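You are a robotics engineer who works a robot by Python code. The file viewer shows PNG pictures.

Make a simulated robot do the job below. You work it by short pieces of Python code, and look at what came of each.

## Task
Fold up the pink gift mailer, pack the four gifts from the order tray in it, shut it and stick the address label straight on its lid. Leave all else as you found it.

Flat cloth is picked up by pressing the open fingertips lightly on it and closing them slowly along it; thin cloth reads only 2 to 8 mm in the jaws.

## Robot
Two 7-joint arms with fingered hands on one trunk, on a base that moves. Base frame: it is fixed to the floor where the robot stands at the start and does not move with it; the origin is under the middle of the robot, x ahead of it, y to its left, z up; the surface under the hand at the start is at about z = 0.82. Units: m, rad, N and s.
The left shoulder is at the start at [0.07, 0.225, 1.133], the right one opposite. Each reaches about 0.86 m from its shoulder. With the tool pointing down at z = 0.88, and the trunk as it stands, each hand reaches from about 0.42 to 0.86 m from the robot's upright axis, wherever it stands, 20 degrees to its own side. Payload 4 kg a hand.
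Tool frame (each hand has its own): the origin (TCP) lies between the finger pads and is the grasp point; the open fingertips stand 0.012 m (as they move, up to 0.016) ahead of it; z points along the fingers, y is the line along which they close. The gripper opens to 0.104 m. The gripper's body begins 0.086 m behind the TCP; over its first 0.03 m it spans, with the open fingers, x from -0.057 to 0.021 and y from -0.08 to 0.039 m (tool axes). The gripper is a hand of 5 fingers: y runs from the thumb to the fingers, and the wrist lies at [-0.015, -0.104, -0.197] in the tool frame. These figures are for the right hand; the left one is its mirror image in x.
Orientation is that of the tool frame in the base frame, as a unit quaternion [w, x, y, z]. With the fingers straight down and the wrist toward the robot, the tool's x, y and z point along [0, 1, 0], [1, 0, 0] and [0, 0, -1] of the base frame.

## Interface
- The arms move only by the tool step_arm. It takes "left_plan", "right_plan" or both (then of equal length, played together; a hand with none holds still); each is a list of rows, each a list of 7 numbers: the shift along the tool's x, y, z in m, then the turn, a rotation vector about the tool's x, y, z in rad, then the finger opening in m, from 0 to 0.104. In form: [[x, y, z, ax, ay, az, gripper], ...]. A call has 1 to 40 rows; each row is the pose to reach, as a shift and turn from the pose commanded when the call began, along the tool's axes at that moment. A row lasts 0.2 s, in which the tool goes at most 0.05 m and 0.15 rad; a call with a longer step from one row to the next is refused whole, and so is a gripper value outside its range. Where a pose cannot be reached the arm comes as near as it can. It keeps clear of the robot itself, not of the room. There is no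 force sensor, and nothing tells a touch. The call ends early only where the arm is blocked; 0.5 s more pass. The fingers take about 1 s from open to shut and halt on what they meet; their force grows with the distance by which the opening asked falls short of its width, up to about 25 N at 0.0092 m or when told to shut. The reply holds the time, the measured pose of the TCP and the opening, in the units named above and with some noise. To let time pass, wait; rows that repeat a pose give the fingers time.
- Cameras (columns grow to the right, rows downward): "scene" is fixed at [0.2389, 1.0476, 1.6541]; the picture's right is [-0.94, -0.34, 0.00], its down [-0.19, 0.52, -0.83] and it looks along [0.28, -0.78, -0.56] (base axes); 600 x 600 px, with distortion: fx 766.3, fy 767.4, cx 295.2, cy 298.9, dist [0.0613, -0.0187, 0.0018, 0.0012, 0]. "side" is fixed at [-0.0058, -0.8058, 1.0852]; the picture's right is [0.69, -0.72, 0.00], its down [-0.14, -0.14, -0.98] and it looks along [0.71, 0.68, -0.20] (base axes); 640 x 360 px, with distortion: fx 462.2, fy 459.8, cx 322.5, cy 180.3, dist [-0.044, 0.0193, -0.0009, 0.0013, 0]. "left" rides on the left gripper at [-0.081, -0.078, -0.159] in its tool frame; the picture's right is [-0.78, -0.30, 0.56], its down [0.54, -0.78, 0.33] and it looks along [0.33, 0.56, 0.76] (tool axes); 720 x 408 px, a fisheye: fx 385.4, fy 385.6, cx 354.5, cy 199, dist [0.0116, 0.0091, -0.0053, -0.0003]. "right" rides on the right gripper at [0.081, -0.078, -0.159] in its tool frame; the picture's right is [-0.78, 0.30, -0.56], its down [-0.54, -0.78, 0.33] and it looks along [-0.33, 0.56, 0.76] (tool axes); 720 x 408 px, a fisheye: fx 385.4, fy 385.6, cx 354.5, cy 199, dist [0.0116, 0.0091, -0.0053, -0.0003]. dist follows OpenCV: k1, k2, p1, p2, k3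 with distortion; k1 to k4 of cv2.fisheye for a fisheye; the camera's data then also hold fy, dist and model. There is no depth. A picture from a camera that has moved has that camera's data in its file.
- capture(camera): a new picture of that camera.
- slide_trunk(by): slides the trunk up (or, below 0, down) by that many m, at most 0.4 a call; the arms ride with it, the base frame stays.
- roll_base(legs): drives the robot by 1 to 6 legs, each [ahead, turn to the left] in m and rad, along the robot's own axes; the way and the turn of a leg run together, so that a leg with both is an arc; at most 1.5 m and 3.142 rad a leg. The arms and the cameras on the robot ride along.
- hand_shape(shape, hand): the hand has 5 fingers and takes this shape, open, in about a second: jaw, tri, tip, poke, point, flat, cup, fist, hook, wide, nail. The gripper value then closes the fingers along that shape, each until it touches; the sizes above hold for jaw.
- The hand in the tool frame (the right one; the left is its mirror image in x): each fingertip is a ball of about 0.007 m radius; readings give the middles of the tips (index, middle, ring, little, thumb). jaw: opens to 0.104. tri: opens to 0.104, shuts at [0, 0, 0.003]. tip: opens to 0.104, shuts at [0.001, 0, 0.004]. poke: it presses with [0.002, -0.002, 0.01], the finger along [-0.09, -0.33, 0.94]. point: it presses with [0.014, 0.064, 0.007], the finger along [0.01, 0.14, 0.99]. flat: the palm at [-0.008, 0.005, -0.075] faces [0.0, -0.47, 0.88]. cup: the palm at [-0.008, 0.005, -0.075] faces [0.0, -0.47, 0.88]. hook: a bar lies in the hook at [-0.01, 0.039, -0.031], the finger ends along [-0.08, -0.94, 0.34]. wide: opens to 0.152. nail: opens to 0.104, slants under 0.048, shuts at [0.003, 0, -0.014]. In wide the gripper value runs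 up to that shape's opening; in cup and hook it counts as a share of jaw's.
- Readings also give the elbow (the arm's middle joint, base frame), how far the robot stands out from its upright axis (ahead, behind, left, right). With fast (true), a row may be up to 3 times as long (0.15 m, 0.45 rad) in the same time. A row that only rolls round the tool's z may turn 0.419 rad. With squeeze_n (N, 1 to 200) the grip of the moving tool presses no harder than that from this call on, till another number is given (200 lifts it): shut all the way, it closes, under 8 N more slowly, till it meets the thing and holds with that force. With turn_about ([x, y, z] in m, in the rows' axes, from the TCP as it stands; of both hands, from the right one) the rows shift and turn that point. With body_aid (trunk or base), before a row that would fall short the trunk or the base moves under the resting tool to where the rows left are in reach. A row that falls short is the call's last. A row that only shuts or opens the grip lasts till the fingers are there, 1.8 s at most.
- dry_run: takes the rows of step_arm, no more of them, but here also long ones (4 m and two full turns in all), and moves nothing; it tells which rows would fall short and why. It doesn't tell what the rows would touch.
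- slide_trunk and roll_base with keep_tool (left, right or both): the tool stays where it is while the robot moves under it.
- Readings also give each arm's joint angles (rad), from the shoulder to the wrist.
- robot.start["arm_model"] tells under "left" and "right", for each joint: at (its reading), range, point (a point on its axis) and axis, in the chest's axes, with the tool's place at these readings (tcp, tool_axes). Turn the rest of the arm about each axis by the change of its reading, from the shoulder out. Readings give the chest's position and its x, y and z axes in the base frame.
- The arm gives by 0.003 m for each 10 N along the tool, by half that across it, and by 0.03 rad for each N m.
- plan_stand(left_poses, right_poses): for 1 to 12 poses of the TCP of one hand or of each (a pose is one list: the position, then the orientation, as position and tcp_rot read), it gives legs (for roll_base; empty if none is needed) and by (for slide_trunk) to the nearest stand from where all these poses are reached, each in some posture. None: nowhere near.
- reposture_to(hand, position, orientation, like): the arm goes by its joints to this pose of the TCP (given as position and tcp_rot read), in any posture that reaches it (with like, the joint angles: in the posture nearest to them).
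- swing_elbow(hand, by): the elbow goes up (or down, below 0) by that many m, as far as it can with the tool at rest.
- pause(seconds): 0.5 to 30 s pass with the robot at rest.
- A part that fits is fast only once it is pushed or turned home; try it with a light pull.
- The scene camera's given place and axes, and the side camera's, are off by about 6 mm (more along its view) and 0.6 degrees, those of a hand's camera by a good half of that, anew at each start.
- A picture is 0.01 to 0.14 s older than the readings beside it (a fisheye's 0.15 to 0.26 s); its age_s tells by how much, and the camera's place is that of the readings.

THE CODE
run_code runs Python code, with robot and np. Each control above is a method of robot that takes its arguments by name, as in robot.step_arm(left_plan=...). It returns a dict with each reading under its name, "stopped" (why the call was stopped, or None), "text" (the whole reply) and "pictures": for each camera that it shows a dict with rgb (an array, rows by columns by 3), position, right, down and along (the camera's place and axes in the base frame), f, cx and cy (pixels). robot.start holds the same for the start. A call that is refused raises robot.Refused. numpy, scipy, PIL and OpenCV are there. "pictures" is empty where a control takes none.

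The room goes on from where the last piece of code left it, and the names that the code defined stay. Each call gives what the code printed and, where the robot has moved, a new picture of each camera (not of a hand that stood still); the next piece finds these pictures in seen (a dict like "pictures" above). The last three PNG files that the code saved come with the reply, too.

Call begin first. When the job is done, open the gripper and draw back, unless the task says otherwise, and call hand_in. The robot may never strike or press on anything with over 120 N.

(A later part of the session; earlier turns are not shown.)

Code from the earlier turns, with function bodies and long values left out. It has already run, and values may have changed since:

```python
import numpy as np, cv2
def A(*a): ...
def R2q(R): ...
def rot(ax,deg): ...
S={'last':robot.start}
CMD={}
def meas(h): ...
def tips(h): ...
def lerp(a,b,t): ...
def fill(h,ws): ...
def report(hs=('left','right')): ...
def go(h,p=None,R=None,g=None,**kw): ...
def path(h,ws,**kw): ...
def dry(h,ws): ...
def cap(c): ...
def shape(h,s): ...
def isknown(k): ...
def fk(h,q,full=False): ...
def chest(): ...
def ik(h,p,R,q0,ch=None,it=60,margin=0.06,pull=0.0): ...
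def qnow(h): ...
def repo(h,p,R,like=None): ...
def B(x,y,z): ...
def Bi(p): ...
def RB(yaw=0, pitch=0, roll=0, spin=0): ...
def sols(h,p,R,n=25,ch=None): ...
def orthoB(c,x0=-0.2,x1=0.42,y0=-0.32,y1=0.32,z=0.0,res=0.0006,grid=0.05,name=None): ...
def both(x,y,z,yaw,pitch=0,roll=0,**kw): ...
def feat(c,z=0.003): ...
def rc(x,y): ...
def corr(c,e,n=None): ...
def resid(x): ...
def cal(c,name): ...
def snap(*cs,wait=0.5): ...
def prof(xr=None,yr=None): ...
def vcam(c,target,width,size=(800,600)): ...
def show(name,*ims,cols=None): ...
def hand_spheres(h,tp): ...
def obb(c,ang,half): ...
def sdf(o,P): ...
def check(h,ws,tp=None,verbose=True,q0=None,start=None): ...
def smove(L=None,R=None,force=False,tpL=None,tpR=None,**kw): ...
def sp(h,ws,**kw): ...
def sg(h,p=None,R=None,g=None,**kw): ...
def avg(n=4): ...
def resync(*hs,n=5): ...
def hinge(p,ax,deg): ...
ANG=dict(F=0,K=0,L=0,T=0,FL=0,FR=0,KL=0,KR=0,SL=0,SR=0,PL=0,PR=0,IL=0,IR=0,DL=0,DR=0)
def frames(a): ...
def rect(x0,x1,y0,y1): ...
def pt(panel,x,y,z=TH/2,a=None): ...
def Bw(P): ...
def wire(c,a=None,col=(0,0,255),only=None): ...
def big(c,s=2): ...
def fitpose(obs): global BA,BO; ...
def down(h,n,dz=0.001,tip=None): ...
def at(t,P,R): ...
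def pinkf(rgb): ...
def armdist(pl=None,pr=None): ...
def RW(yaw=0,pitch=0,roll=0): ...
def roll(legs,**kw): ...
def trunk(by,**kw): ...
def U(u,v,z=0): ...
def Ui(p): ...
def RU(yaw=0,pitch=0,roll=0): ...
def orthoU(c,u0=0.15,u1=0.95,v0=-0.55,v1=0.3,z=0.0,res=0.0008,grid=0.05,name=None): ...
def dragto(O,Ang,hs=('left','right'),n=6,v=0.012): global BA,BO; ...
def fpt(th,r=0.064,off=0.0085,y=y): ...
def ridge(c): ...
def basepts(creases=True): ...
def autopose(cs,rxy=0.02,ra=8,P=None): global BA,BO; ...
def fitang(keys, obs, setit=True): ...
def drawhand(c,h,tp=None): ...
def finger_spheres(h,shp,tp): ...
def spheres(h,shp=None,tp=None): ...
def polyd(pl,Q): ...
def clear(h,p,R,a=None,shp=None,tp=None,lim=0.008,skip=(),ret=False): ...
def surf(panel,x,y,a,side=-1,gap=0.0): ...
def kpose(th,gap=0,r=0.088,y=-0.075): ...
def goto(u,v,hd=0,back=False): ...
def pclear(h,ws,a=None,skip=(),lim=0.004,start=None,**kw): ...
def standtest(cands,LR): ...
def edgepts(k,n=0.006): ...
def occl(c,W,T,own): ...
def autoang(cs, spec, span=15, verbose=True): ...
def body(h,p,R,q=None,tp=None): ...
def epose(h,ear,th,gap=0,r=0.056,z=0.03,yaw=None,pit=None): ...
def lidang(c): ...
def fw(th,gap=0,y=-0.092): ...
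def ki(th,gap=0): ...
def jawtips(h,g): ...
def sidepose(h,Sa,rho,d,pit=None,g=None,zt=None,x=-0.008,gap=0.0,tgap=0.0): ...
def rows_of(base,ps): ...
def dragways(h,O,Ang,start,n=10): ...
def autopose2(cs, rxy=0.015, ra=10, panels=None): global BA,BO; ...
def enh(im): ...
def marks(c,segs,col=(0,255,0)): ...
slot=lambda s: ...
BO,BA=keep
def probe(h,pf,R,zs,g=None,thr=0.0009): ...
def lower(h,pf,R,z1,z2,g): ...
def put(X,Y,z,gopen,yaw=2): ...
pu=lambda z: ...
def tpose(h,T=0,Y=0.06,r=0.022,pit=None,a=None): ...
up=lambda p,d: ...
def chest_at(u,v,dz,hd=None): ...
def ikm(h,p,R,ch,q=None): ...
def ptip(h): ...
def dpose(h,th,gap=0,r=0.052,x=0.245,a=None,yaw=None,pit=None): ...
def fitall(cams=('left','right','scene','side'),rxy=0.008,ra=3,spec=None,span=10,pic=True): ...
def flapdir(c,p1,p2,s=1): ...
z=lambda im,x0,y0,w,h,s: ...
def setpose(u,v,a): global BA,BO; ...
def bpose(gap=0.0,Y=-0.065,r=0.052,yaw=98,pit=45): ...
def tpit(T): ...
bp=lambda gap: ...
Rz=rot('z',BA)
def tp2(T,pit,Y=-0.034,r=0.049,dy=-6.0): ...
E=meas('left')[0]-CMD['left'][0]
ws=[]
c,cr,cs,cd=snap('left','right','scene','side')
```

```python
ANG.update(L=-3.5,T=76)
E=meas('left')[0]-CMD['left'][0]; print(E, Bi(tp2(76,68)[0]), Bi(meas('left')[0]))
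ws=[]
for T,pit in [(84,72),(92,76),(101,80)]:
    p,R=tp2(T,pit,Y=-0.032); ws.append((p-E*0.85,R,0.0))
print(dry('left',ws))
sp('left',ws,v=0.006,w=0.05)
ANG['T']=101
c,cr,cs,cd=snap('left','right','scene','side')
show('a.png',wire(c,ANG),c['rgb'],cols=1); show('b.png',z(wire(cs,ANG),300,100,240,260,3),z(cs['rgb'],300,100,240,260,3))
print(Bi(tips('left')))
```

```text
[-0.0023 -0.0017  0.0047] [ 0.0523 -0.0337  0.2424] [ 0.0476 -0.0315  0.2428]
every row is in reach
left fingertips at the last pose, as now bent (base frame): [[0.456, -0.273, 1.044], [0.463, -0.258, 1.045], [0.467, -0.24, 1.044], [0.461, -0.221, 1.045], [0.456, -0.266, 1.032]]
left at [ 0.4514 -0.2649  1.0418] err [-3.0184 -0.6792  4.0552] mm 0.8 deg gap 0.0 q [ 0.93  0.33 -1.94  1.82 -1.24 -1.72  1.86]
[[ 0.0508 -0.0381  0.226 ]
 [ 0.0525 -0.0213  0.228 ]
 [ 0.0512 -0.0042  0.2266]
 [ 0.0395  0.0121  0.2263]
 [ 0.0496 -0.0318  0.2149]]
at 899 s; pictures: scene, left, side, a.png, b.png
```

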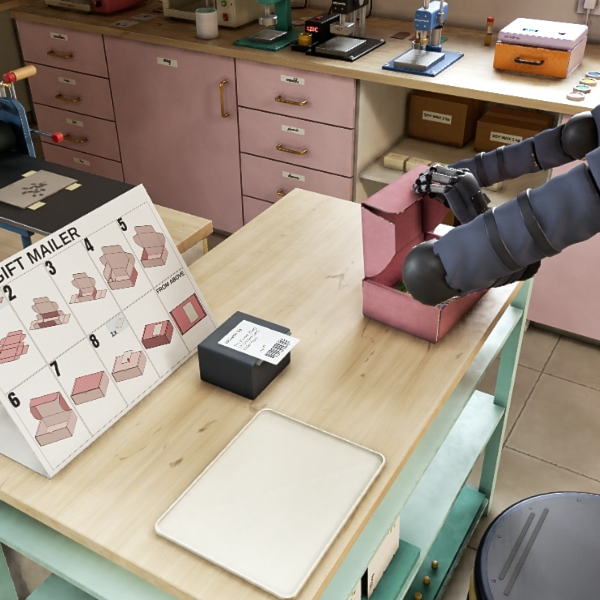

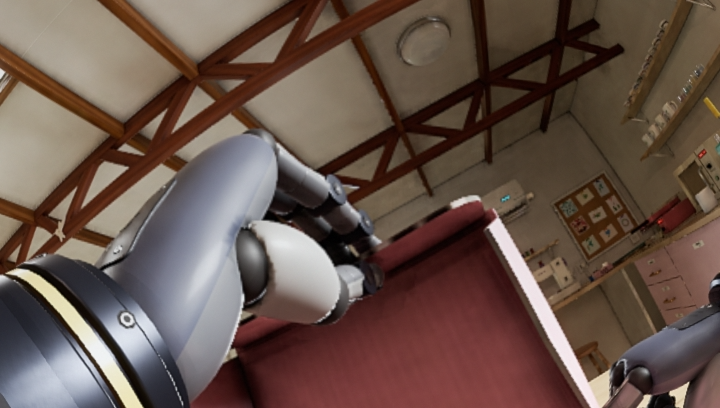

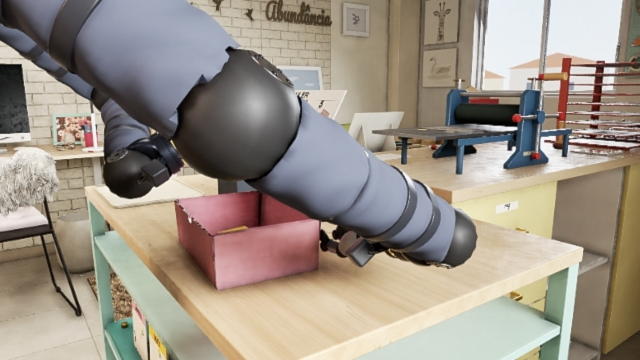

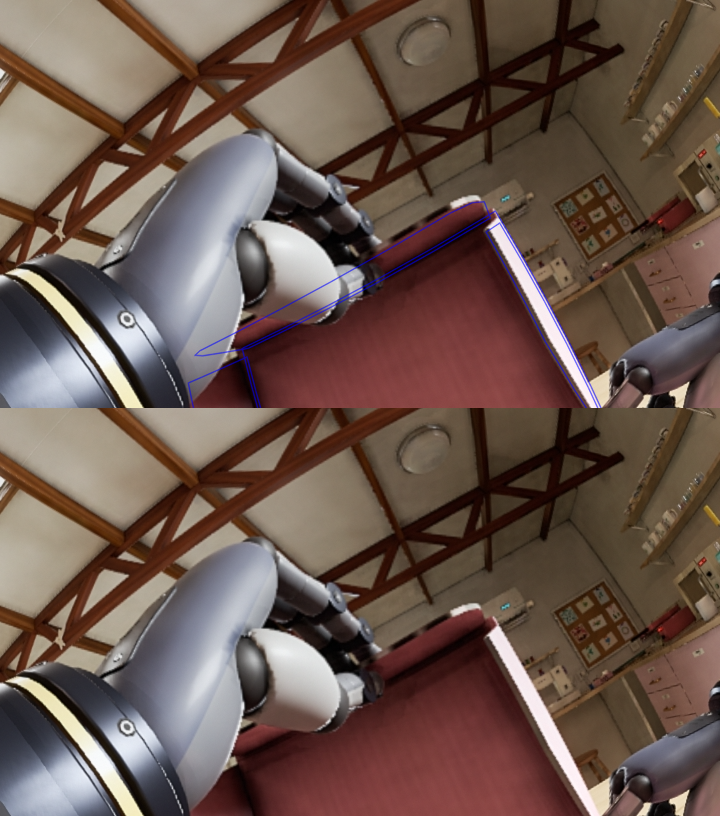

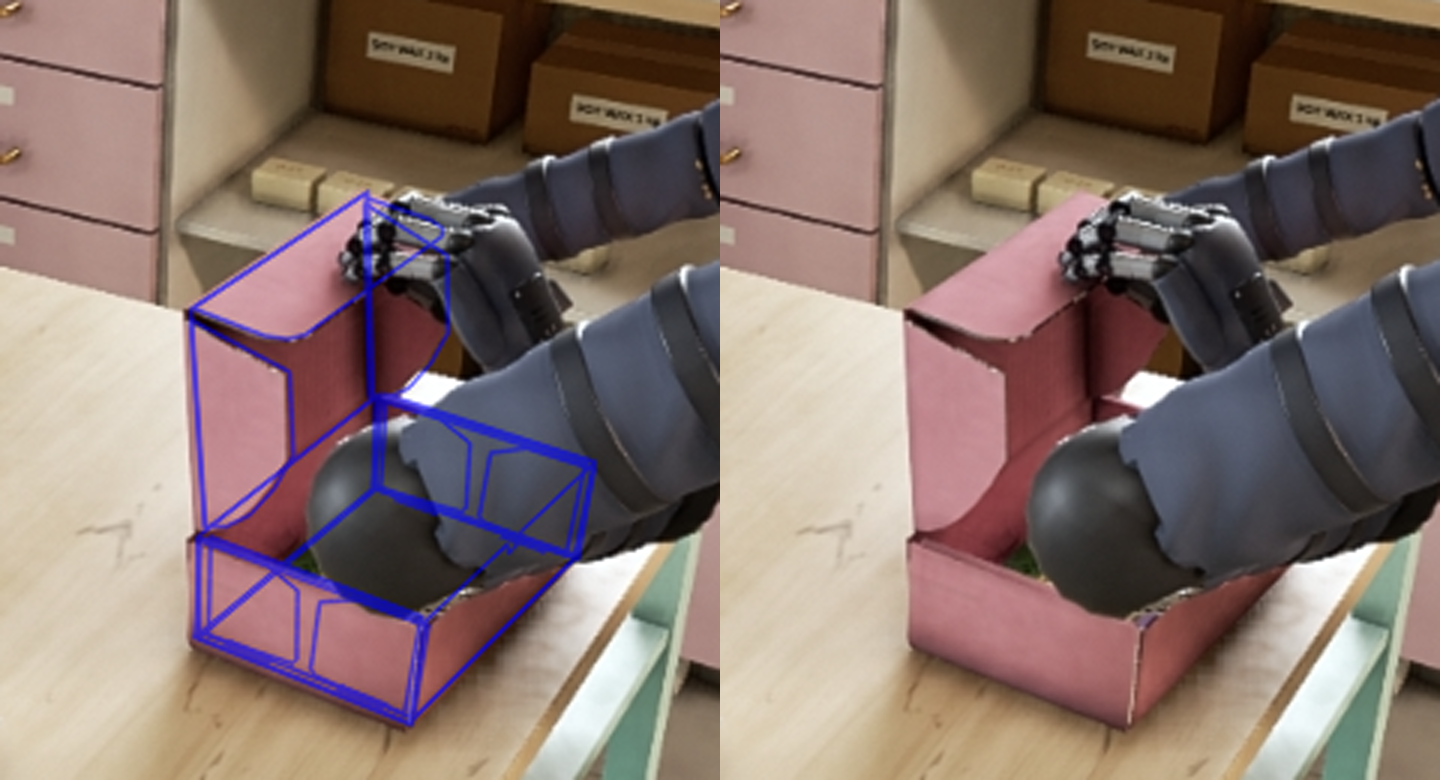

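```python
ws=[]
for T,pit in [(92,75),(82,69),(72,62),(64,56)]:
    p,R=tp2(T,pit,Y=-0.032); ws.append((p-E*0.7,R,0.0))
sp('left',ws,v=0.008,w=0.06)
go('left',None,None,0.015); go('left',None,None,0.05)
p,R=CMD['left'][:2]
sp('left',[(p-R[:,2]*0.05,R,0.05)],v=0.015)
ANG['T']=63
c,cr,cs,cd=snap('left','right','scene','side')
autoang([c,cs],[(['L','T'],['L','T','DL','DR'])],8)
show('a.png',wire(c,ANG)); show('b.png',z(wire(cs,ANG),300,100,240,260,3))
```

```text
left at [ 0.4632 -0.2678  1.0703] err [ 0.9341 -0.7191  0.4601] mm 0.3 deg gap 0.0 q [ 1.02  0.4  -1.73  2.13 -0.68 -1.61  1.6 ]
left at [ 0.4632 -0.2689  1.069 ] err [ 0.9341 -1.8191 -0.8399] mm 0.2 deg gap 0.0156 q [ 1.02  0.4  -1.73  2.13 -0.68 -1.61  1.6 ]
left at [ 0.4631 -0.2691  1.0691] err [ 0.8341 -2.0191 -0.7399] mm 0.2 deg gap 0.0491 q [ 1.02  0.4  -1.73  2.13 -0.68 -1.61  1.6 ]
left at [ 0.4253 -0.2519  1.0983] err [ 1.1138 -1.1956  0.5005] mm 0.2 deg gap 0.0491 q [ 1.02  0.39 -1.74  2.29 -0.69 -1.74  1.5 ]
{'L': -8.1, 'T': 72.8} score 1.99 (median 1.58)
at 905 s; pictures: scene, left, side, a.png, b.png
```

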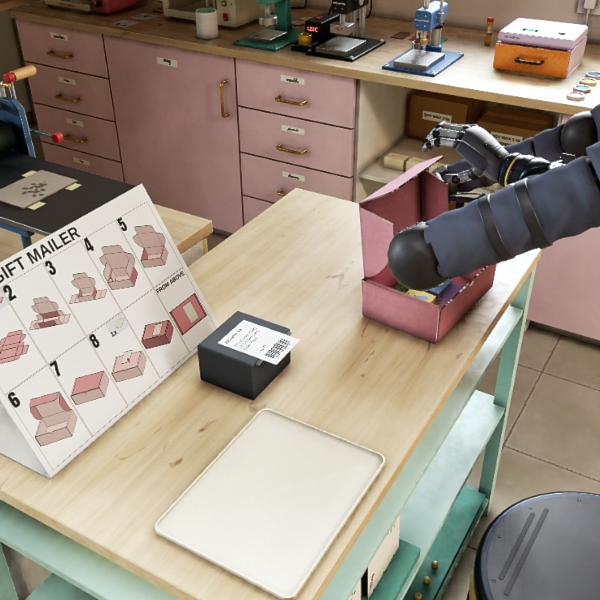

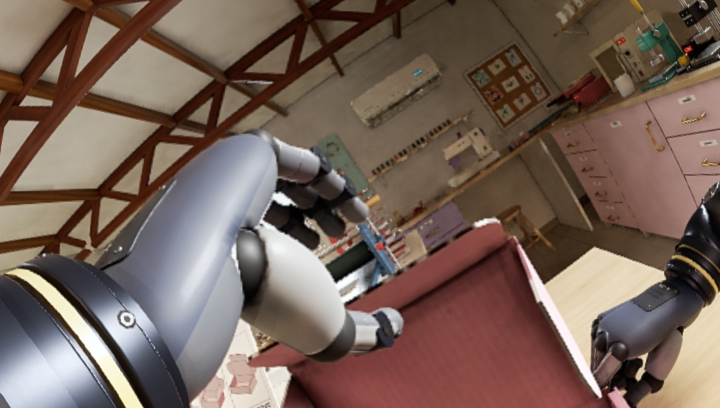

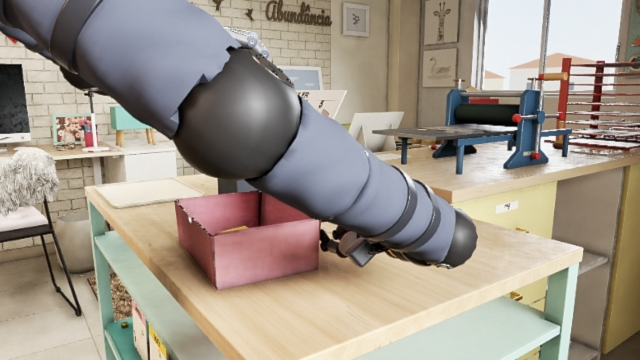

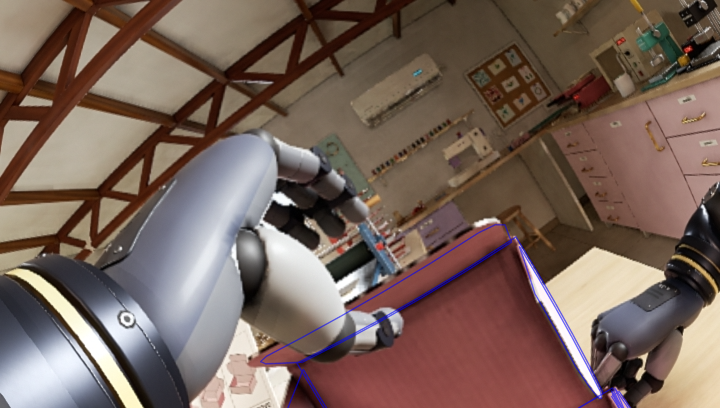

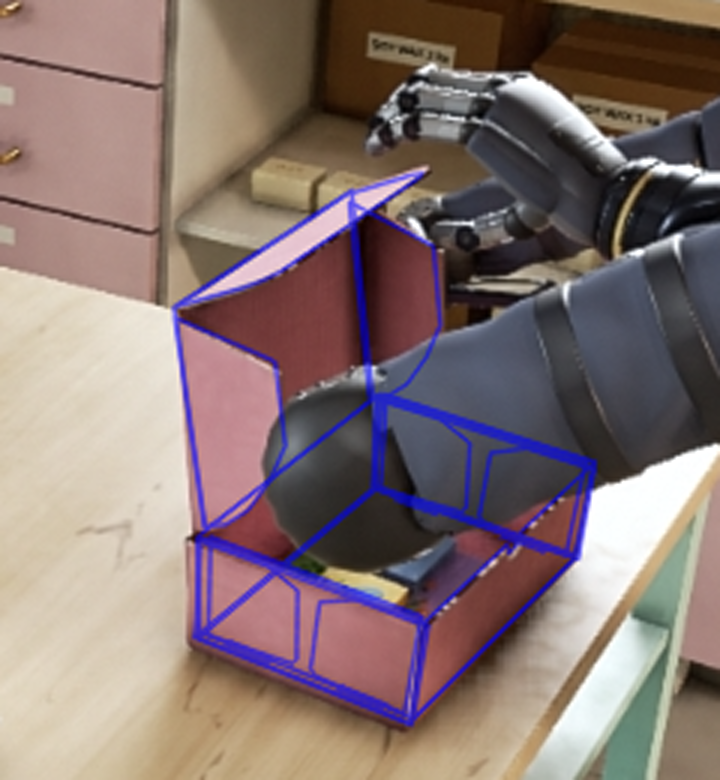

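```python
ANG.update(L=-6.5,T=69)
def lidpt(L,s,Y,gap=0,K=None): return Bi(surf('L',0.1512+s,Y,{'L':L,'K':K or ANG['K']},gap=gap))
def tuckpt(L,T,r,Y,gap=0,K=None): return Bi(surf('T',0.2996+r,Y,{'L':L,'T':T,'K':K or ANG['K']},gap=gap))
def fpose(F,pit,g,yaw=0):
    R=RB(yaw,pit); tp=jawtips('left',g)
    return (Bw(F)-R@A(0.0025,tp[0][1]-0.001*g/0.104,0.0038),R,g)
def vpose(F,Tb):
    v=F-Tb; D=np.hypot(v[0],v[2]); g=float(np.clip(D-0.0145,0,0.104))
    pit=np.degrees(np.arctan2(v[2],v[0]))+np.degrees(0.0013/D)
    return fpose(F,pit,g),pit
YC=-0.03
plan=[]
for L,s,pit in [(-6.5,0.130,-8),(5,0.128,-4),(15,0.125,0),(25,0.120,3),(35,0.116,5),(45,0.113,6),(55,0.112,6)]:
    plan.append((dict(L=L,T=69,K=87),fpose(lidpt(L,s,YC,K=87),pit,0.104),pit))
for L,T in [(55,69),(55,80),(55,92),(55,104),(60,104),(66,104),(71,104)]:
    w_,pit=vpose(lidpt(L,0.112,YC,K=88),tuckpt(L,T,0.044,YC,K=88)); plan.append((dict(L=L,T=T,K=88),w_,pit))
q=qnow('left')
for a,w_,pit in plan:
    q,e,m=ikm('left',w_[0],w_[1],None,q); aa={**ANG,**a}
    tip=pt('T',0.367,0,0.0,aa)
    print(a,'pit %.0f g %.3f'%(pit,w_[2]),'ik %.3f %.2f'%(e,m),np.round(q,1),'tip',np.round(tip[[0,2]],4),clear('left',w_[0],w_[1],aa,tp=jawtips('left',w_[2]),lim=0.008),armdist(w_[:2],None)[0])
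```

```text
{'L': -6.5, 'T': 69, 'K': 87} pit -8 g 0.104 ik 0.000 0.32 [ 1.3  0.3 -1.3  1.8  0.8 -1.7  1.3] tip [0.0476 0.258 ] [(-5.9, 'L', 'f0dip'), (-5.9, 'T', 'f0dip')] 0.124
{'L': 5, 'T': 69, 'K': 87} pit -4 g 0.104 ik 0.000 0.37 [ 1.4  0.3 -1.5  2.   0.8 -1.6  1.5] tip [0.012  0.2478] [(-3.6, 'L', 'f0dip'), (-3.2, 'T', 'f0dip')] 0.128
{'L': 15, 'T': 69, 'K': 87} pit 0 g 0.104 ik 0.000 0.34 [ 1.4  0.3 -1.6  2.1  0.7 -1.7  1.7] tip [-0.0168  0.2333] [(-1.7, 'L', 'f0dip'), (-0.2, 'T', 'f0dip')] 0.131
{'L': 25, 'T': 69, 'K': 87} pit 3 g 0.104 ik 0.000 0.28 [ 1.3  0.3 -1.6  2.2  0.6 -1.7  1.7] tip [-0.0426  0.214 ] [(0.6, 'L', 'f0dip'), (1.1, 'T', 'f0b')] 0.131
{'L': 35, 'T': 69, 'K': 87} pit 5 g 0.104 ik 0.000 0.21 [ 1.2  0.3 -1.6  2.2  0.5 -1.8  1.7] tip [-0.0647  0.1906] [(0.8, 'L', 'tip1'), (5.3, 'T', 'f0b')] 0.132
{'L': 45, 'T': 69, 'K': 87} pit 6 g 0.104 ik 0.000 0.15 [ 1.1  0.3 -1.6  2.2  0.4 -1.9  1.7] tip [-0.0824  0.1636] [(0.7, 'L', 'tip1')] 0.134
{'L': 55, 'T': 69, 'K': 87} pit 6 g 0.104 ik 0.000 0.11 [ 0.9  0.3 -1.5  2.2  0.2 -1.9  1.6] tip [-0.0951  0.134 ] [(0.6, 'L', 'tip1')] 0.138
{'L': 55, 'T': 69, 'K': 88} pit 2 g 0.062 ik 0.000 0.15 [ 1.   0.3 -1.4  2.2  0.3 -1.9  1.5] tip [-0.0974  0.131 ] [(0.0, 'T', 'tip4'), (0.2, 'L', 'tip1')] 0.124
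{'L': 55, 'T': 80, 'K': 88} pit 8 g 0.058 ik 0.000 0.14 [ 0.8  0.3 -1.4  2.2  0.1 -1.9  1.4] tip [-0.0897  0.1206] [(0.0, 'T', 'tip4'), (0.3, 'L', 'tip1')] 0.122
{'L': 55, 'T': 92, 'K': 88} pit 15 g 0.054 ik 0.000 0.20 [ 0.6  0.3 -1.3  2.2 -0.3 -1.8  1.2] tip [-0.0793  0.1111] [(0.0, 'T', 'tip4'), (0.3, 'L', 'tip1')] 0.121
{'L': 55, 'T': 104, 'K': 88} pit 22 g 0.049 ik 0.000 0.30 [ 0.2  0.2 -1.1  2.2 -0.6 -1.6  0.9] tip [-0.0671  0.104 ] [(0.0, 'T', 'tip4'), (0.3, 'L', 'tip1')] 0.119
{'L': 60, 'T': 104, 'K': 88} pit 27 g 0.049 ik 0.000 0.32 [ 0.   0.1 -1.   2.2 -0.8 -1.4  0.9] tip [-0.069   0.0912] [(0.0, 'T', 'tip4'), (0.3, 'L', 'tip1')] 0.12
{'L': 66, 'T': 104, 'K': 88} pit 33 g 0.049 ik 0.000 0.37 [-0.1  0.2 -1.   2.1 -1.  -1.2  1. ] tip [-0.0698  0.0756] [(0.0, 'T', 'tip4'), (0.3, 'L', 'tip1')] 0.12
{'L': 71, 'T': 104, 'K': 88} pit 38 g 0.049 ik 0.000 0.42 [-0.1  0.2 -1.   2.1 -1.1 -1.1  1.1] tip [-0.0691  0.0626] [(0.0, 'T', 'tip4'), (0.3, 'L', 'tip1'), (3.3, 'F', 'tip4')] 0.12
at 905 s; pictures: none, as the robot has not moved
```

```python
ANG.update(L=-6.5,T=69,K=86)
p,R=CMD['left'][:2]
w0=fpose(lidpt(-6.5,0.130,YC,gap=0.012),-6,0.104)
wl=[(p-R[:,2]*0.015+Rz@A(-0.005,0,0.01),R,0.06),(B(0.015,YC,0.315),RB(0,25),0.09),(w0[0]+A(0,0,0.085),w0[1],0.104),w0]
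d=pclear('left',wl,a=ANG,tp=jawtips('left',0.104),start=wl[0]); print(d)
print(pclear('left',wl[:2],a=ANG)); print(dry('left',wl))
```

```text
9
9
left hand would fall short: row 3, 4 (row 3: the arm would meet the robot's body; short by 0.036 m and 0.349 rad; another posture of the arm reaches the last pose; with body_aid the robot looks for a place from which the rows are in reach)
left fingertips at the last pose, as now bent (base frame): [[0.5, -0.288, 1.024], [0.505, -0.272, 1.024], [0.51, -0.256, 1.027], [0.519, -0.243, 1.041], [0.44, -0.264, 1.032]]
at 905 s; pictures: scene, side
```

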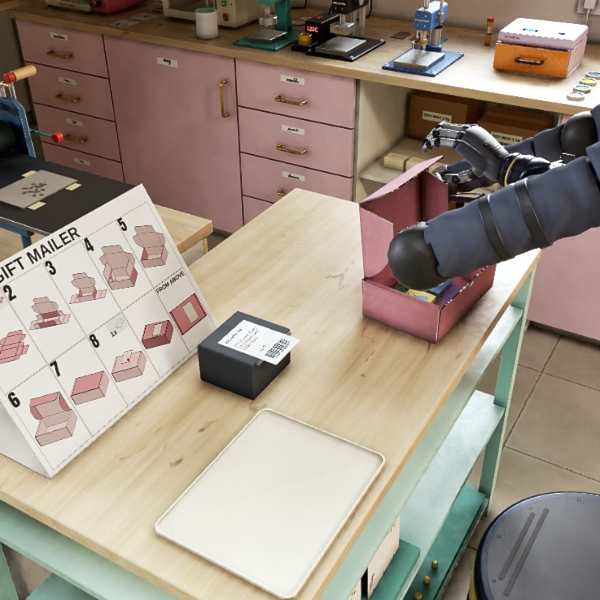

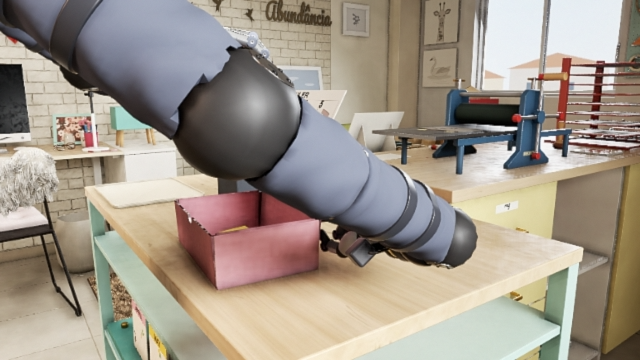

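```python
sp('left',[wl[0],(B(0.015,0.0,0.315),RB(-5,28),0.09)])
def mkplan(YC,yaw=0,s2=0.12,r=0.045,Tin=104):
    P=[]
    for L,s,pit in [(-6.5,0.130,-2),(5,0.128,0),(15,0.126,3),(25,0.124,6),(35,0.122,8),(45,s2,10),(55,s2,10)]:
        P.append((dict(L=L,T=69,K=87),fpose(lidpt(L,s,YC,K=87),pit,0.104,yaw),pit))
    for L,T in [(55,69),(55,80),(55,92),(55,Tin),(60,Tin),(66,Tin),(70,Tin)]:
        w_,pit=vpose(lidpt(L,s2,YC,K=88),tuckpt(L,T,r,YC,K=88)); P.append((dict(L=L,T=T,K=88),w_,pit))
    for L,pit in [(72,15),(80,10),(90,10)]:
        P.append((dict(L=L,T=95,K=88),fpose(lidpt(L,0.125,YC,K=88),pit,0.08,yaw),pit))
    return P
for yc in (-0.03,0.0,0.03):
    P=mkplan(yc); w0=fpose(lidpt(-6.5,0.130,yc,gap=0.015),-2,0.104)
    ws=[(w0[0]+A(0,0,0.06),w0[1],0.104),w0]+[x[1] for x in P]
    print(yc); dry('left',ws)
```

```text
left at [ 0.4298 -0.2278  1.1355] err [ 0.1302 -2.3635 -0.5   ] mm 0.4 deg gap 0.0903 q [ 1.06  0.37 -1.2   2.4   0.12 -1.88  1.21]
-0.03
0.0
0.03
at 906 s; pictures: scene, left, side
```

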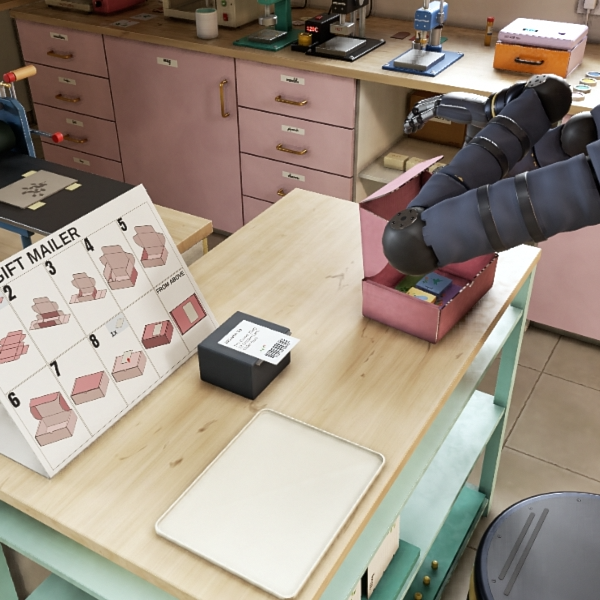

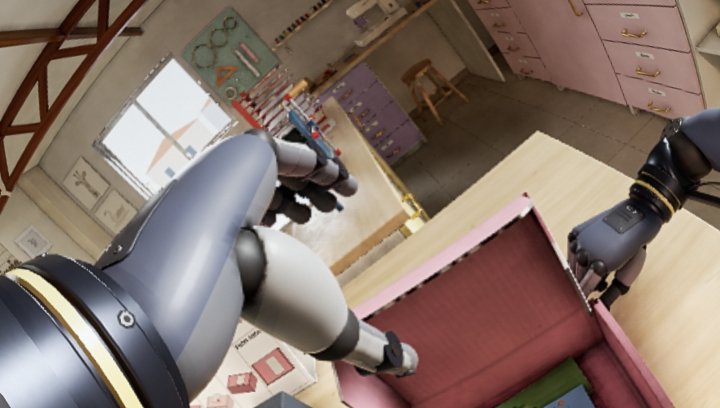

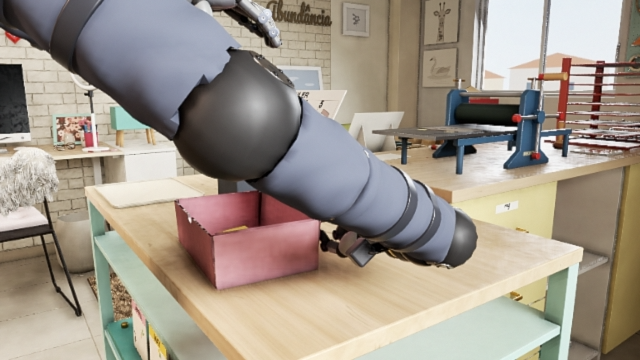

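```python
for yc in (-0.03,0.0,0.03):
    P=mkplan(yc); w0=fpose(lidpt(-6.5,0.130,yc,gap=0.015),-2,0.104)
    ws=[(w0[0]+A(0,0,0.06),w0[1],0.104),w0]+[x[1] for x in P]
    print(yc,dry('left',ws).split('\n')[0])
```

```text
-0.03 every row is in reach
0.0 every row is in reach
0.03 every row is in reach
at 906 s; pictures: scene, side
```

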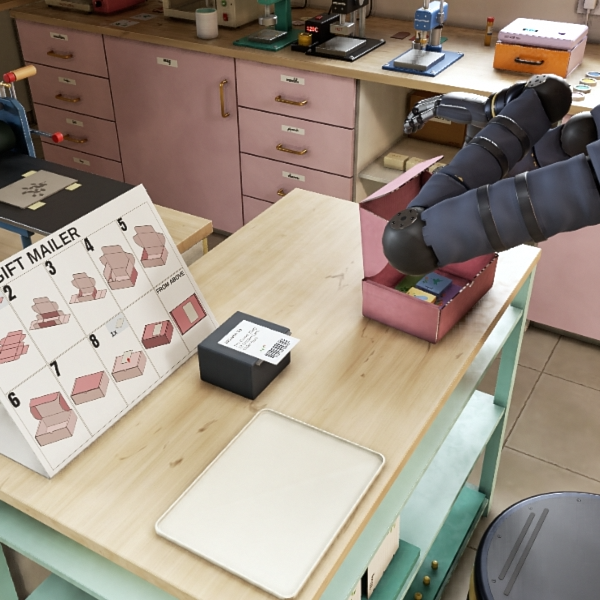

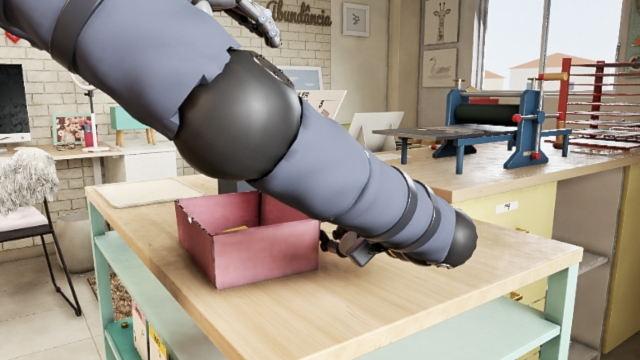

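```python
YC=-0.02
P=mkplan(YC); w0=fpose(lidpt(-6.5,0.130,YC,gap=0.018),-2,0.104)
ws=[(w0[0]+A(0,0,0.07),w0[1],0.104),w0]
print(pclear('left',ws,a=ANG,tp=jawtips('left',0.104)))
sp('left',ws,v=0.02,w=0.08)
print(Bi(tips('left')))
sp('left',[x[1] for x in P[:5]],v=0.008,w=0.05)
ANG.update(L=36,K=87)
c,cr,cs,cd=snap('left','right','scene','side')
autopose2([cs,cr,c],0.012,4,panels=['base','F','SL','SR'])
autoang([c,cs],[(['L','T'],['L','T','DL','DR'])],8)
show('a.png',wire(c,ANG),wire(cr,ANG),cols=1); show('b.png',z(wire(cs,ANG),300,100,240,260,3),z(cs['rgb'],300,100,240,260,3))
print(Bi(tips('left')))
```

```text
left near: [(('T', 'thenar'), (-0.6, 1))]
-0.6
left at [ 0.4795 -0.2652  1.0246] err [ 0.5277 -0.8728 -1.2338] mm 0.4 deg gap 0.1027 q [ 1.04  0.26 -1.15  1.86  0.52 -1.74  1.17]
[[ 0.1285 -0.0287  0.198 ]
 [ 0.1339 -0.0118  0.1978]
 [ 0.1349  0.0043  0.2017]
 [ 0.1312  0.0198  0.2203]
 [ 0.0156 -0.0236  0.2037]]
left at [ 0.3757 -0.2317  1.0018] err [0.4525 0.3788 1.0452] mm 0.4 deg gap 0.1012 q [ 0.92  0.31 -1.39  2.26  0.2  -1.92  1.42]
pose moved [-25.8   3.3] mm -6.4 deg score 4.84 (median 2.38) u,v [ 0.4237 -0.1345] rel table -13.1
{'L': 22.9, 'T': 65.0} score 2.13 (median 1.06)
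[[ 0.0541 -0.0259  0.186 ]
 [ 0.0524 -0.0088  0.1857]
 [ 0.051   0.0072  0.1898]
 [ 0.0439  0.0219  0.208 ]
 [-0.0632 -0.0329  0.1705]]
at 913 s; pictures: scene, left, side, a.png, b.png
```

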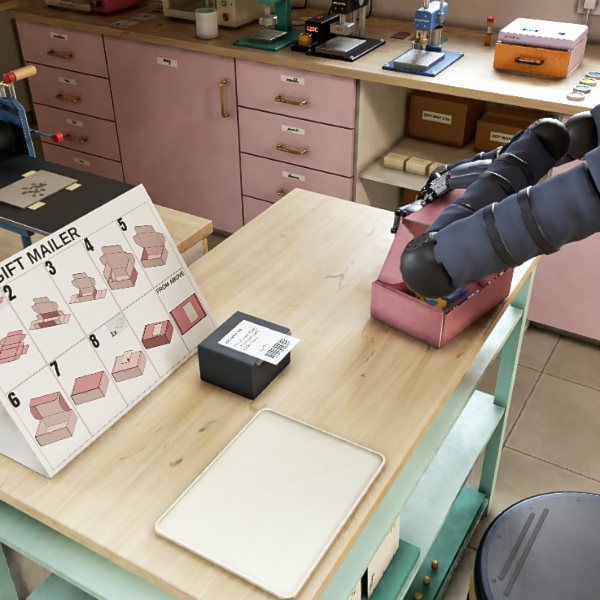

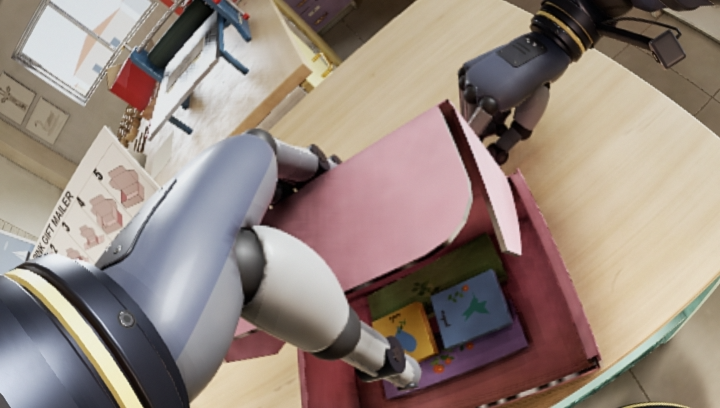

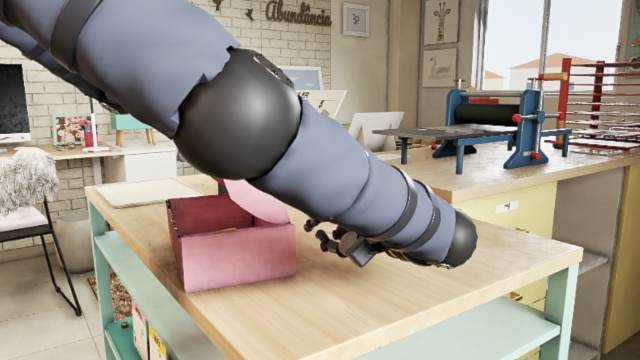

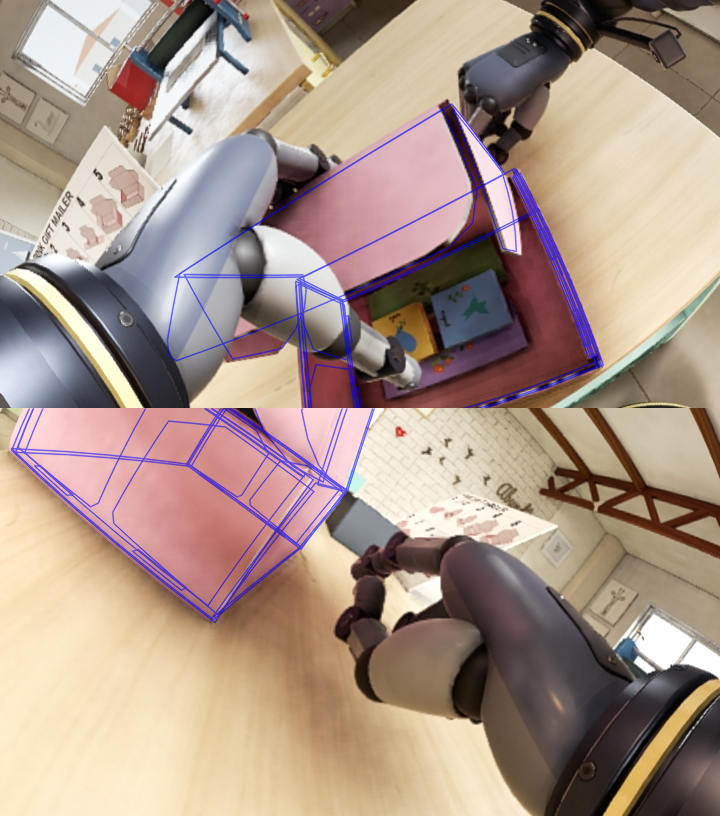

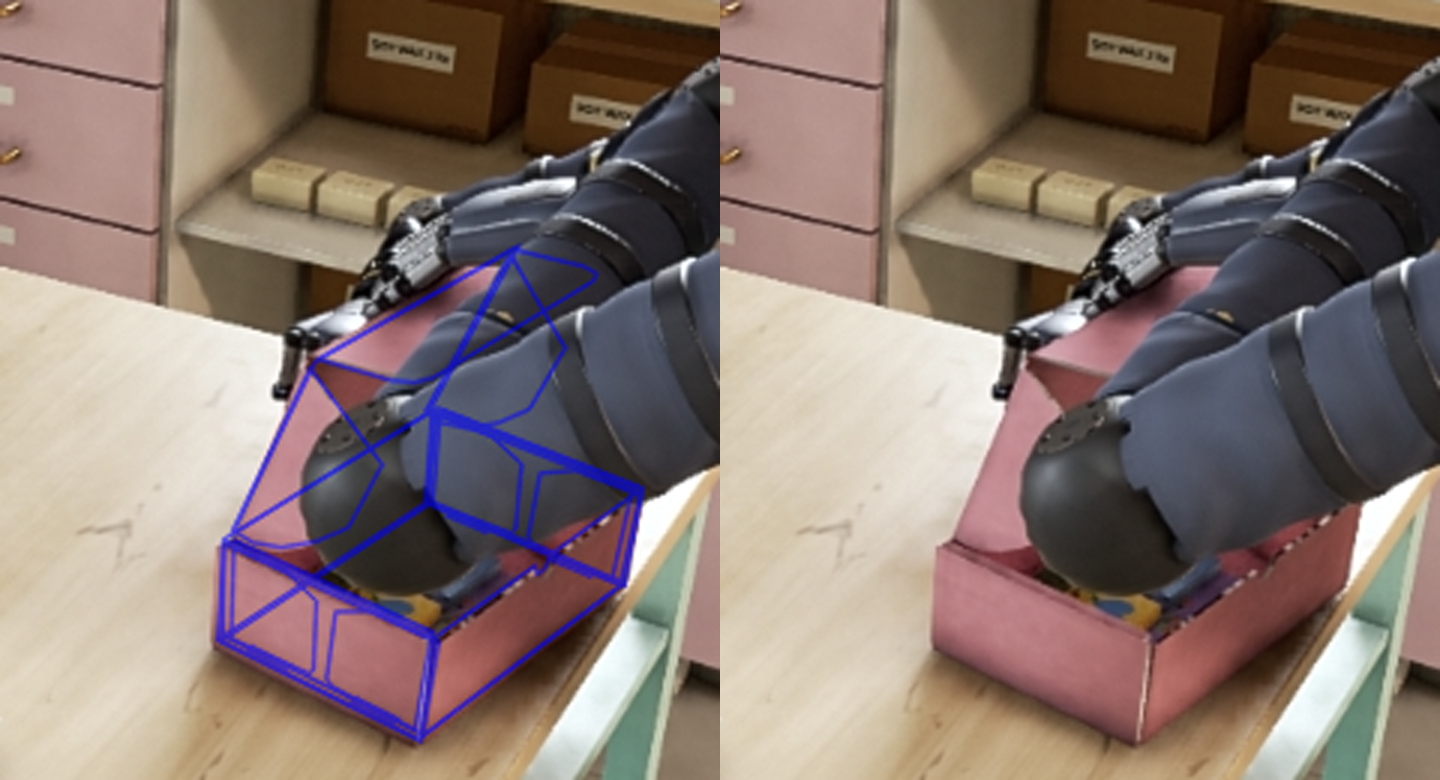

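```python
ws=[fpose(lidpt(L,0.124,-0.018,gap=gp,K=86.5),pit,0.104,yaw=4) for L,pit,gp in [(15,6,0),(7,4,0),(0,2,0.002),(-6,2,0.012)]]
print(dry('left',ws).split('\n')[0])
sp('left',ws,v=0.008,w=0.05)
p,R=CMD['left'][:2]
sp('left',[(p+A(0,0,0.075),R,0.104)],v=0.015)
ANG.update(L=-1,K=86.5,T=65)
c,cr,cs,cd=snap('left','right','scene','side')
autopose2([cs,cr,c],0.008,3,panels=['base','F','SL','SR'])
autoang([c,cs],[(['L','T'],['L','T','DL','DR'])],8)
show('a.png',wire(c,ANG),wire(cr,ANG),cols=1); show('b.png',z(wire(cs,ANG),300,100,240,260,3),z(cs['rgb'],300,100,240,260,3))
```

```text
every row is in reach
left at [ 0.4409 -0.2605  1.0175] err [ 0.5217 -2.1303 -0.2501] mm 0.1 deg gap 0.0986 q [ 1.01  0.29 -1.23  2.02  0.44 -1.76  1.25]
left at [ 0.439  -0.2596  1.0936] err [-1.3783 -1.2303  0.8499] mm 0.2 deg gap 0.0975 q [ 1.17  0.26 -1.16  2.05  0.61 -1.89  1.27]
pose moved [-10.2  -2. ] mm 1.2 deg score 4.08 (median 2.42) u,v [ 0.4132 -0.1342] rel table -11.9
{'L': 6.9, 'T': 67.8} score 2.04 (median 1.17)
at 919 s; pictures: scene, left, side, a.png, b.png
```

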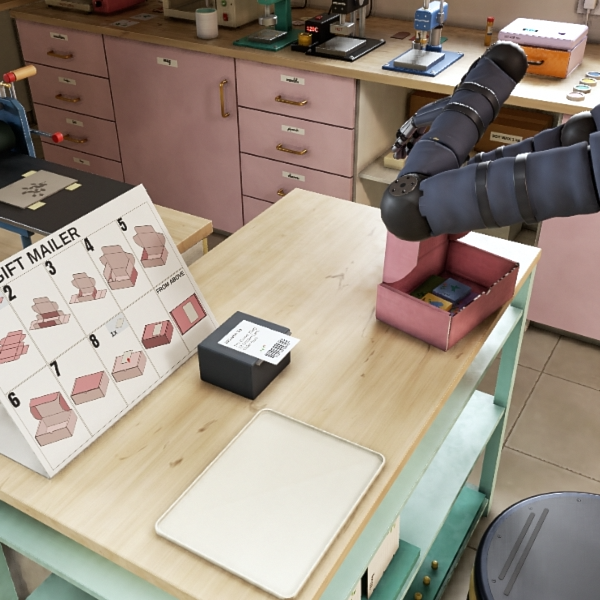

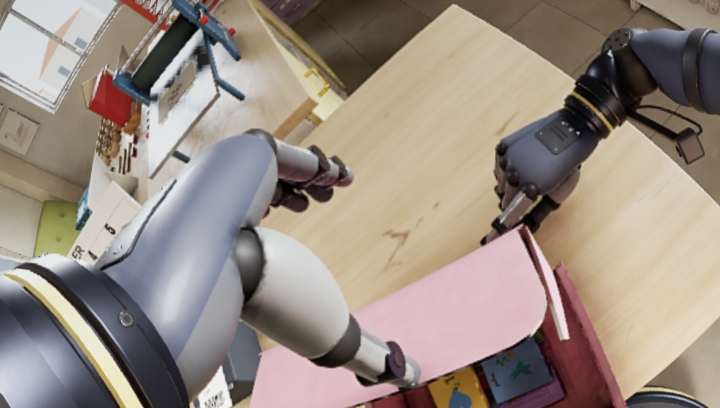

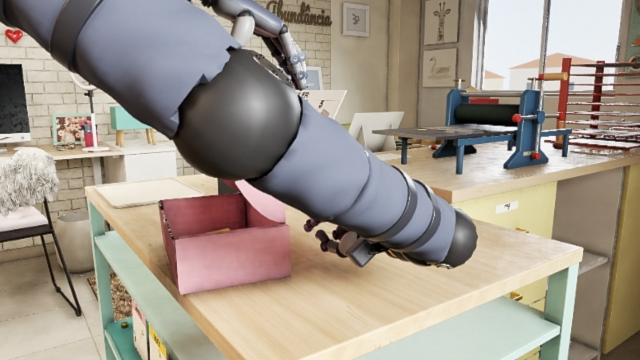

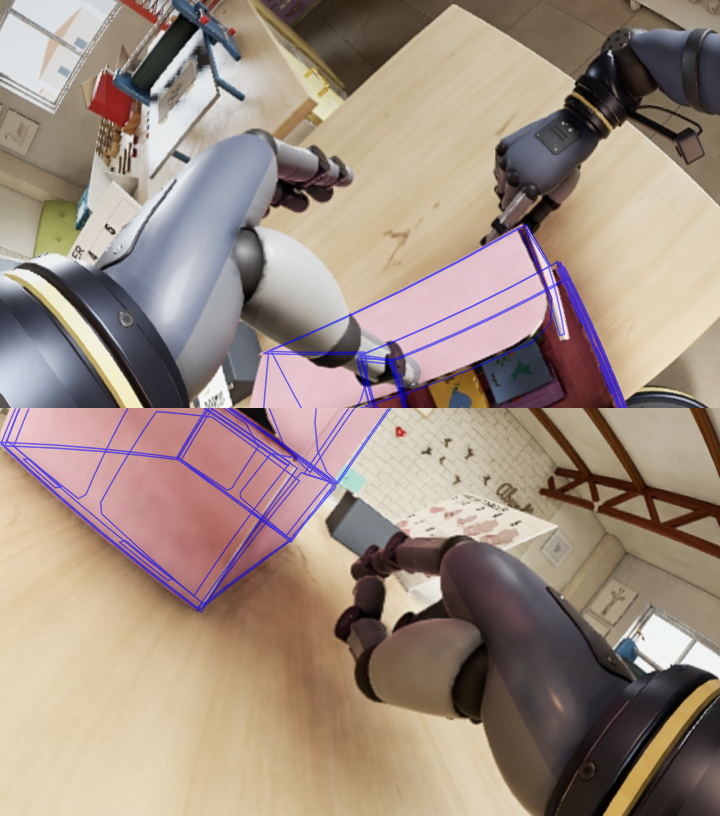

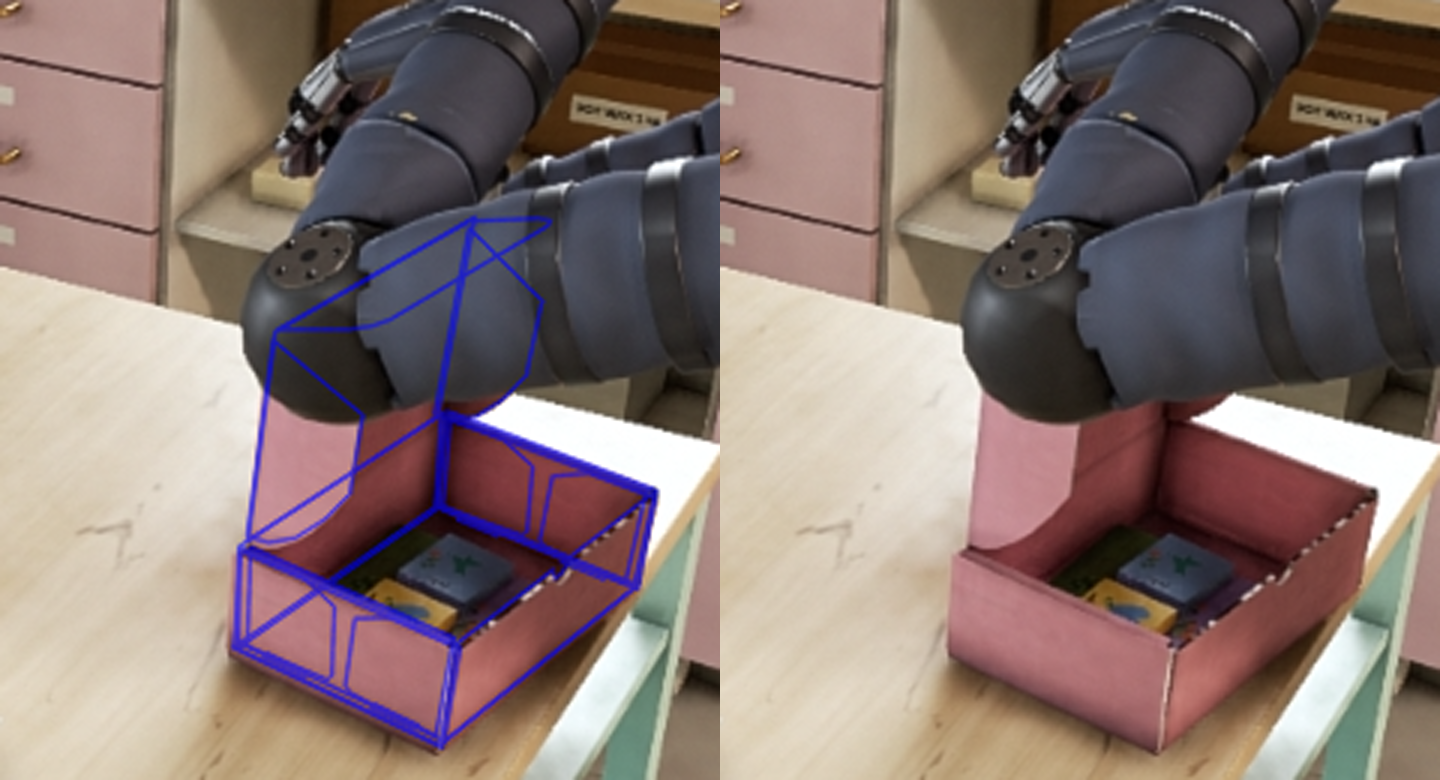

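```python
Rz=rot('z',BA)
PF=Bw(pt('F',-0.132,0.035,0.0015,ANG)); print(Bi(PF))
for pit in (0,8):
    g0=at(A(0,0,0.0035),PF,RB(-3,pit))
    wl=[(B(-0.02,0.03,0.30),RB(-5,15),0.05),(B(-0.085,0.05,0.22),RB(-10,25),0.04),(g0[0]+A(0,0,0.05),g0[1],0.035),(*g0,0.035)]
    print(pit,pclear('left',wl,a=ANG,tp=jawtips('left',0.04)),pclear('left',wl[:1],a=ANG),dry('left',wl).split('\n')[0])
```

```text
[-0.0784  0.035   0.057 ]
0 9 9 left hand would fall short: row 1, 2, 3 (row 1: joint 4 at its end (1 is at the shoulder); short by 0.014 m and 0.035 rad; another posture of the arm reaches the last pose; with body_aid the robot looks for a place from which the rows are in reach)
8 9 9 left hand would fall short: row 1, 2, 3, 4 (row 1: joint 4 at its end (1 is at the shoulder); short by 0.014 m and 0.035 rad; another posture of the arm reaches the last pose; with body_aid the robot looks for a place from which the rows are in reach)
at 921 s; pictures: scene, side
```

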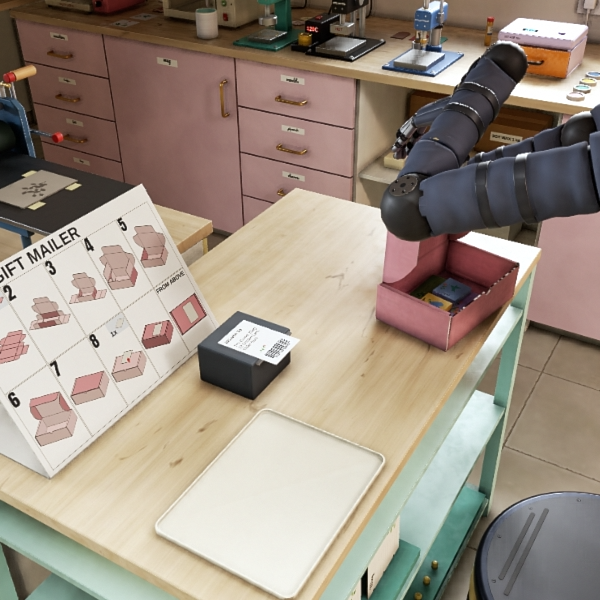

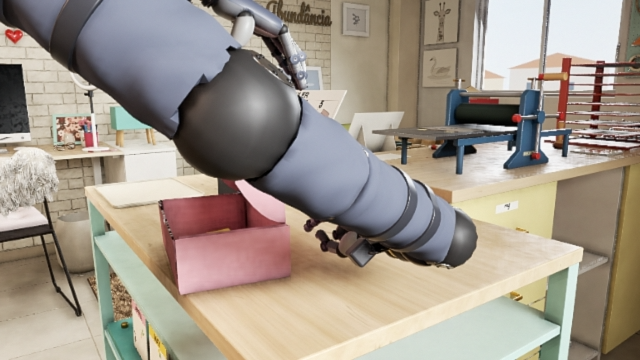

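```python
p,R=CMD['right'][:2]
wr=[(p+Rz@A(-0.005,-0.06,0.03),R,0.104),(B(0.08,-0.30,0.13),RB(85,30),0.104)]
print(pclear('right',wr,a=ANG)); sp('right',wr,v=0.025)
sg('left',CMD['left'][0]+A(0,0,0.02),None,0.05)
roll([[-0.08,0]],keep_tool='left'); resync('left','right',n=1)
c,cr,cs,cd=snap('left','right','scene','side')
autopose2([cs,cr,c],0.006,2,panels=['base','F','SL','SR'])
autoang([c,cr,cs],[(['K'],['K']),(['L','T'],['L','T','DL','DR'])],4)
show('a.png',wire(c,ANG),wire(cr,ANG),cols=1)
Rz=rot('z',BA); PF=Bw(pt('F',-0.132,0.035,0.0015,ANG)); g0=at(A(0,0,0.0035),PF,RB(-3,3))
wl=[(B(-0.02,0.03,0.30),RB(-5,15),0.05),(B(-0.085,0.05,0.22),RB(-10,20),0.04),(g0[0]+A(0,0,0.05),g0[1],0.035),(*g0,0.035)]
print(pclear('left',wl,a=ANG),dry('left',wl).split('\n')[0])
```

```text
9
right at [ 0.34   -0.5144  0.9517] err [-0.4872  1.2402  0.7   ] mm 0.4 deg gap 0.096 q [ 0.49  1.3  -0.92  1.62  2.63 -0.95 -1.77]
left at [ 0.4399 -0.2595  1.1128] err [-0.4783 -1.1303  0.0499] mm 0.2 deg gap 0.0686 q [ 1.25  0.26 -1.17  2.04  0.7  -1.88  1.31]
None [-0.0941, -0.1099, -0.233] {}
left at [ 0.4408 -0.2602  1.1134] err [ 0.4217 -1.8303  0.6499] mm 0.1 deg gap 0.0499 q [ 1.3   0.26 -1.16  1.77  0.7  -1.7   1.14]
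right at [ 0.2618 -0.497   0.9513] err [-78.6872  18.6402   0.3   ] mm 0.3 deg gap 0.096 q [ 0.49  1.3  -0.92  1.62  2.63 -0.96 -1.77]
pose moved [-0.   0.6] mm -0.0 deg score 5.22 (median 4.40) u,v [ 0.4133 -0.1336] rel table -12.0
{'K': 86.9} score 2.03 (median 1.98)
{'L': 7.3, 'T': 59.7} score 2.28 (median 1.75)
9 left hand would fall short: row 2 (row 2: joint 4 at its end (1 is at the shoulder); short by 0.031 m and 0.035 rad; another posture of the arm reaches the last pose; with body_aid the robot looks for a place from which the rows are in reach)
at 930 s; pictures: scene, right, left, side, a.png
```

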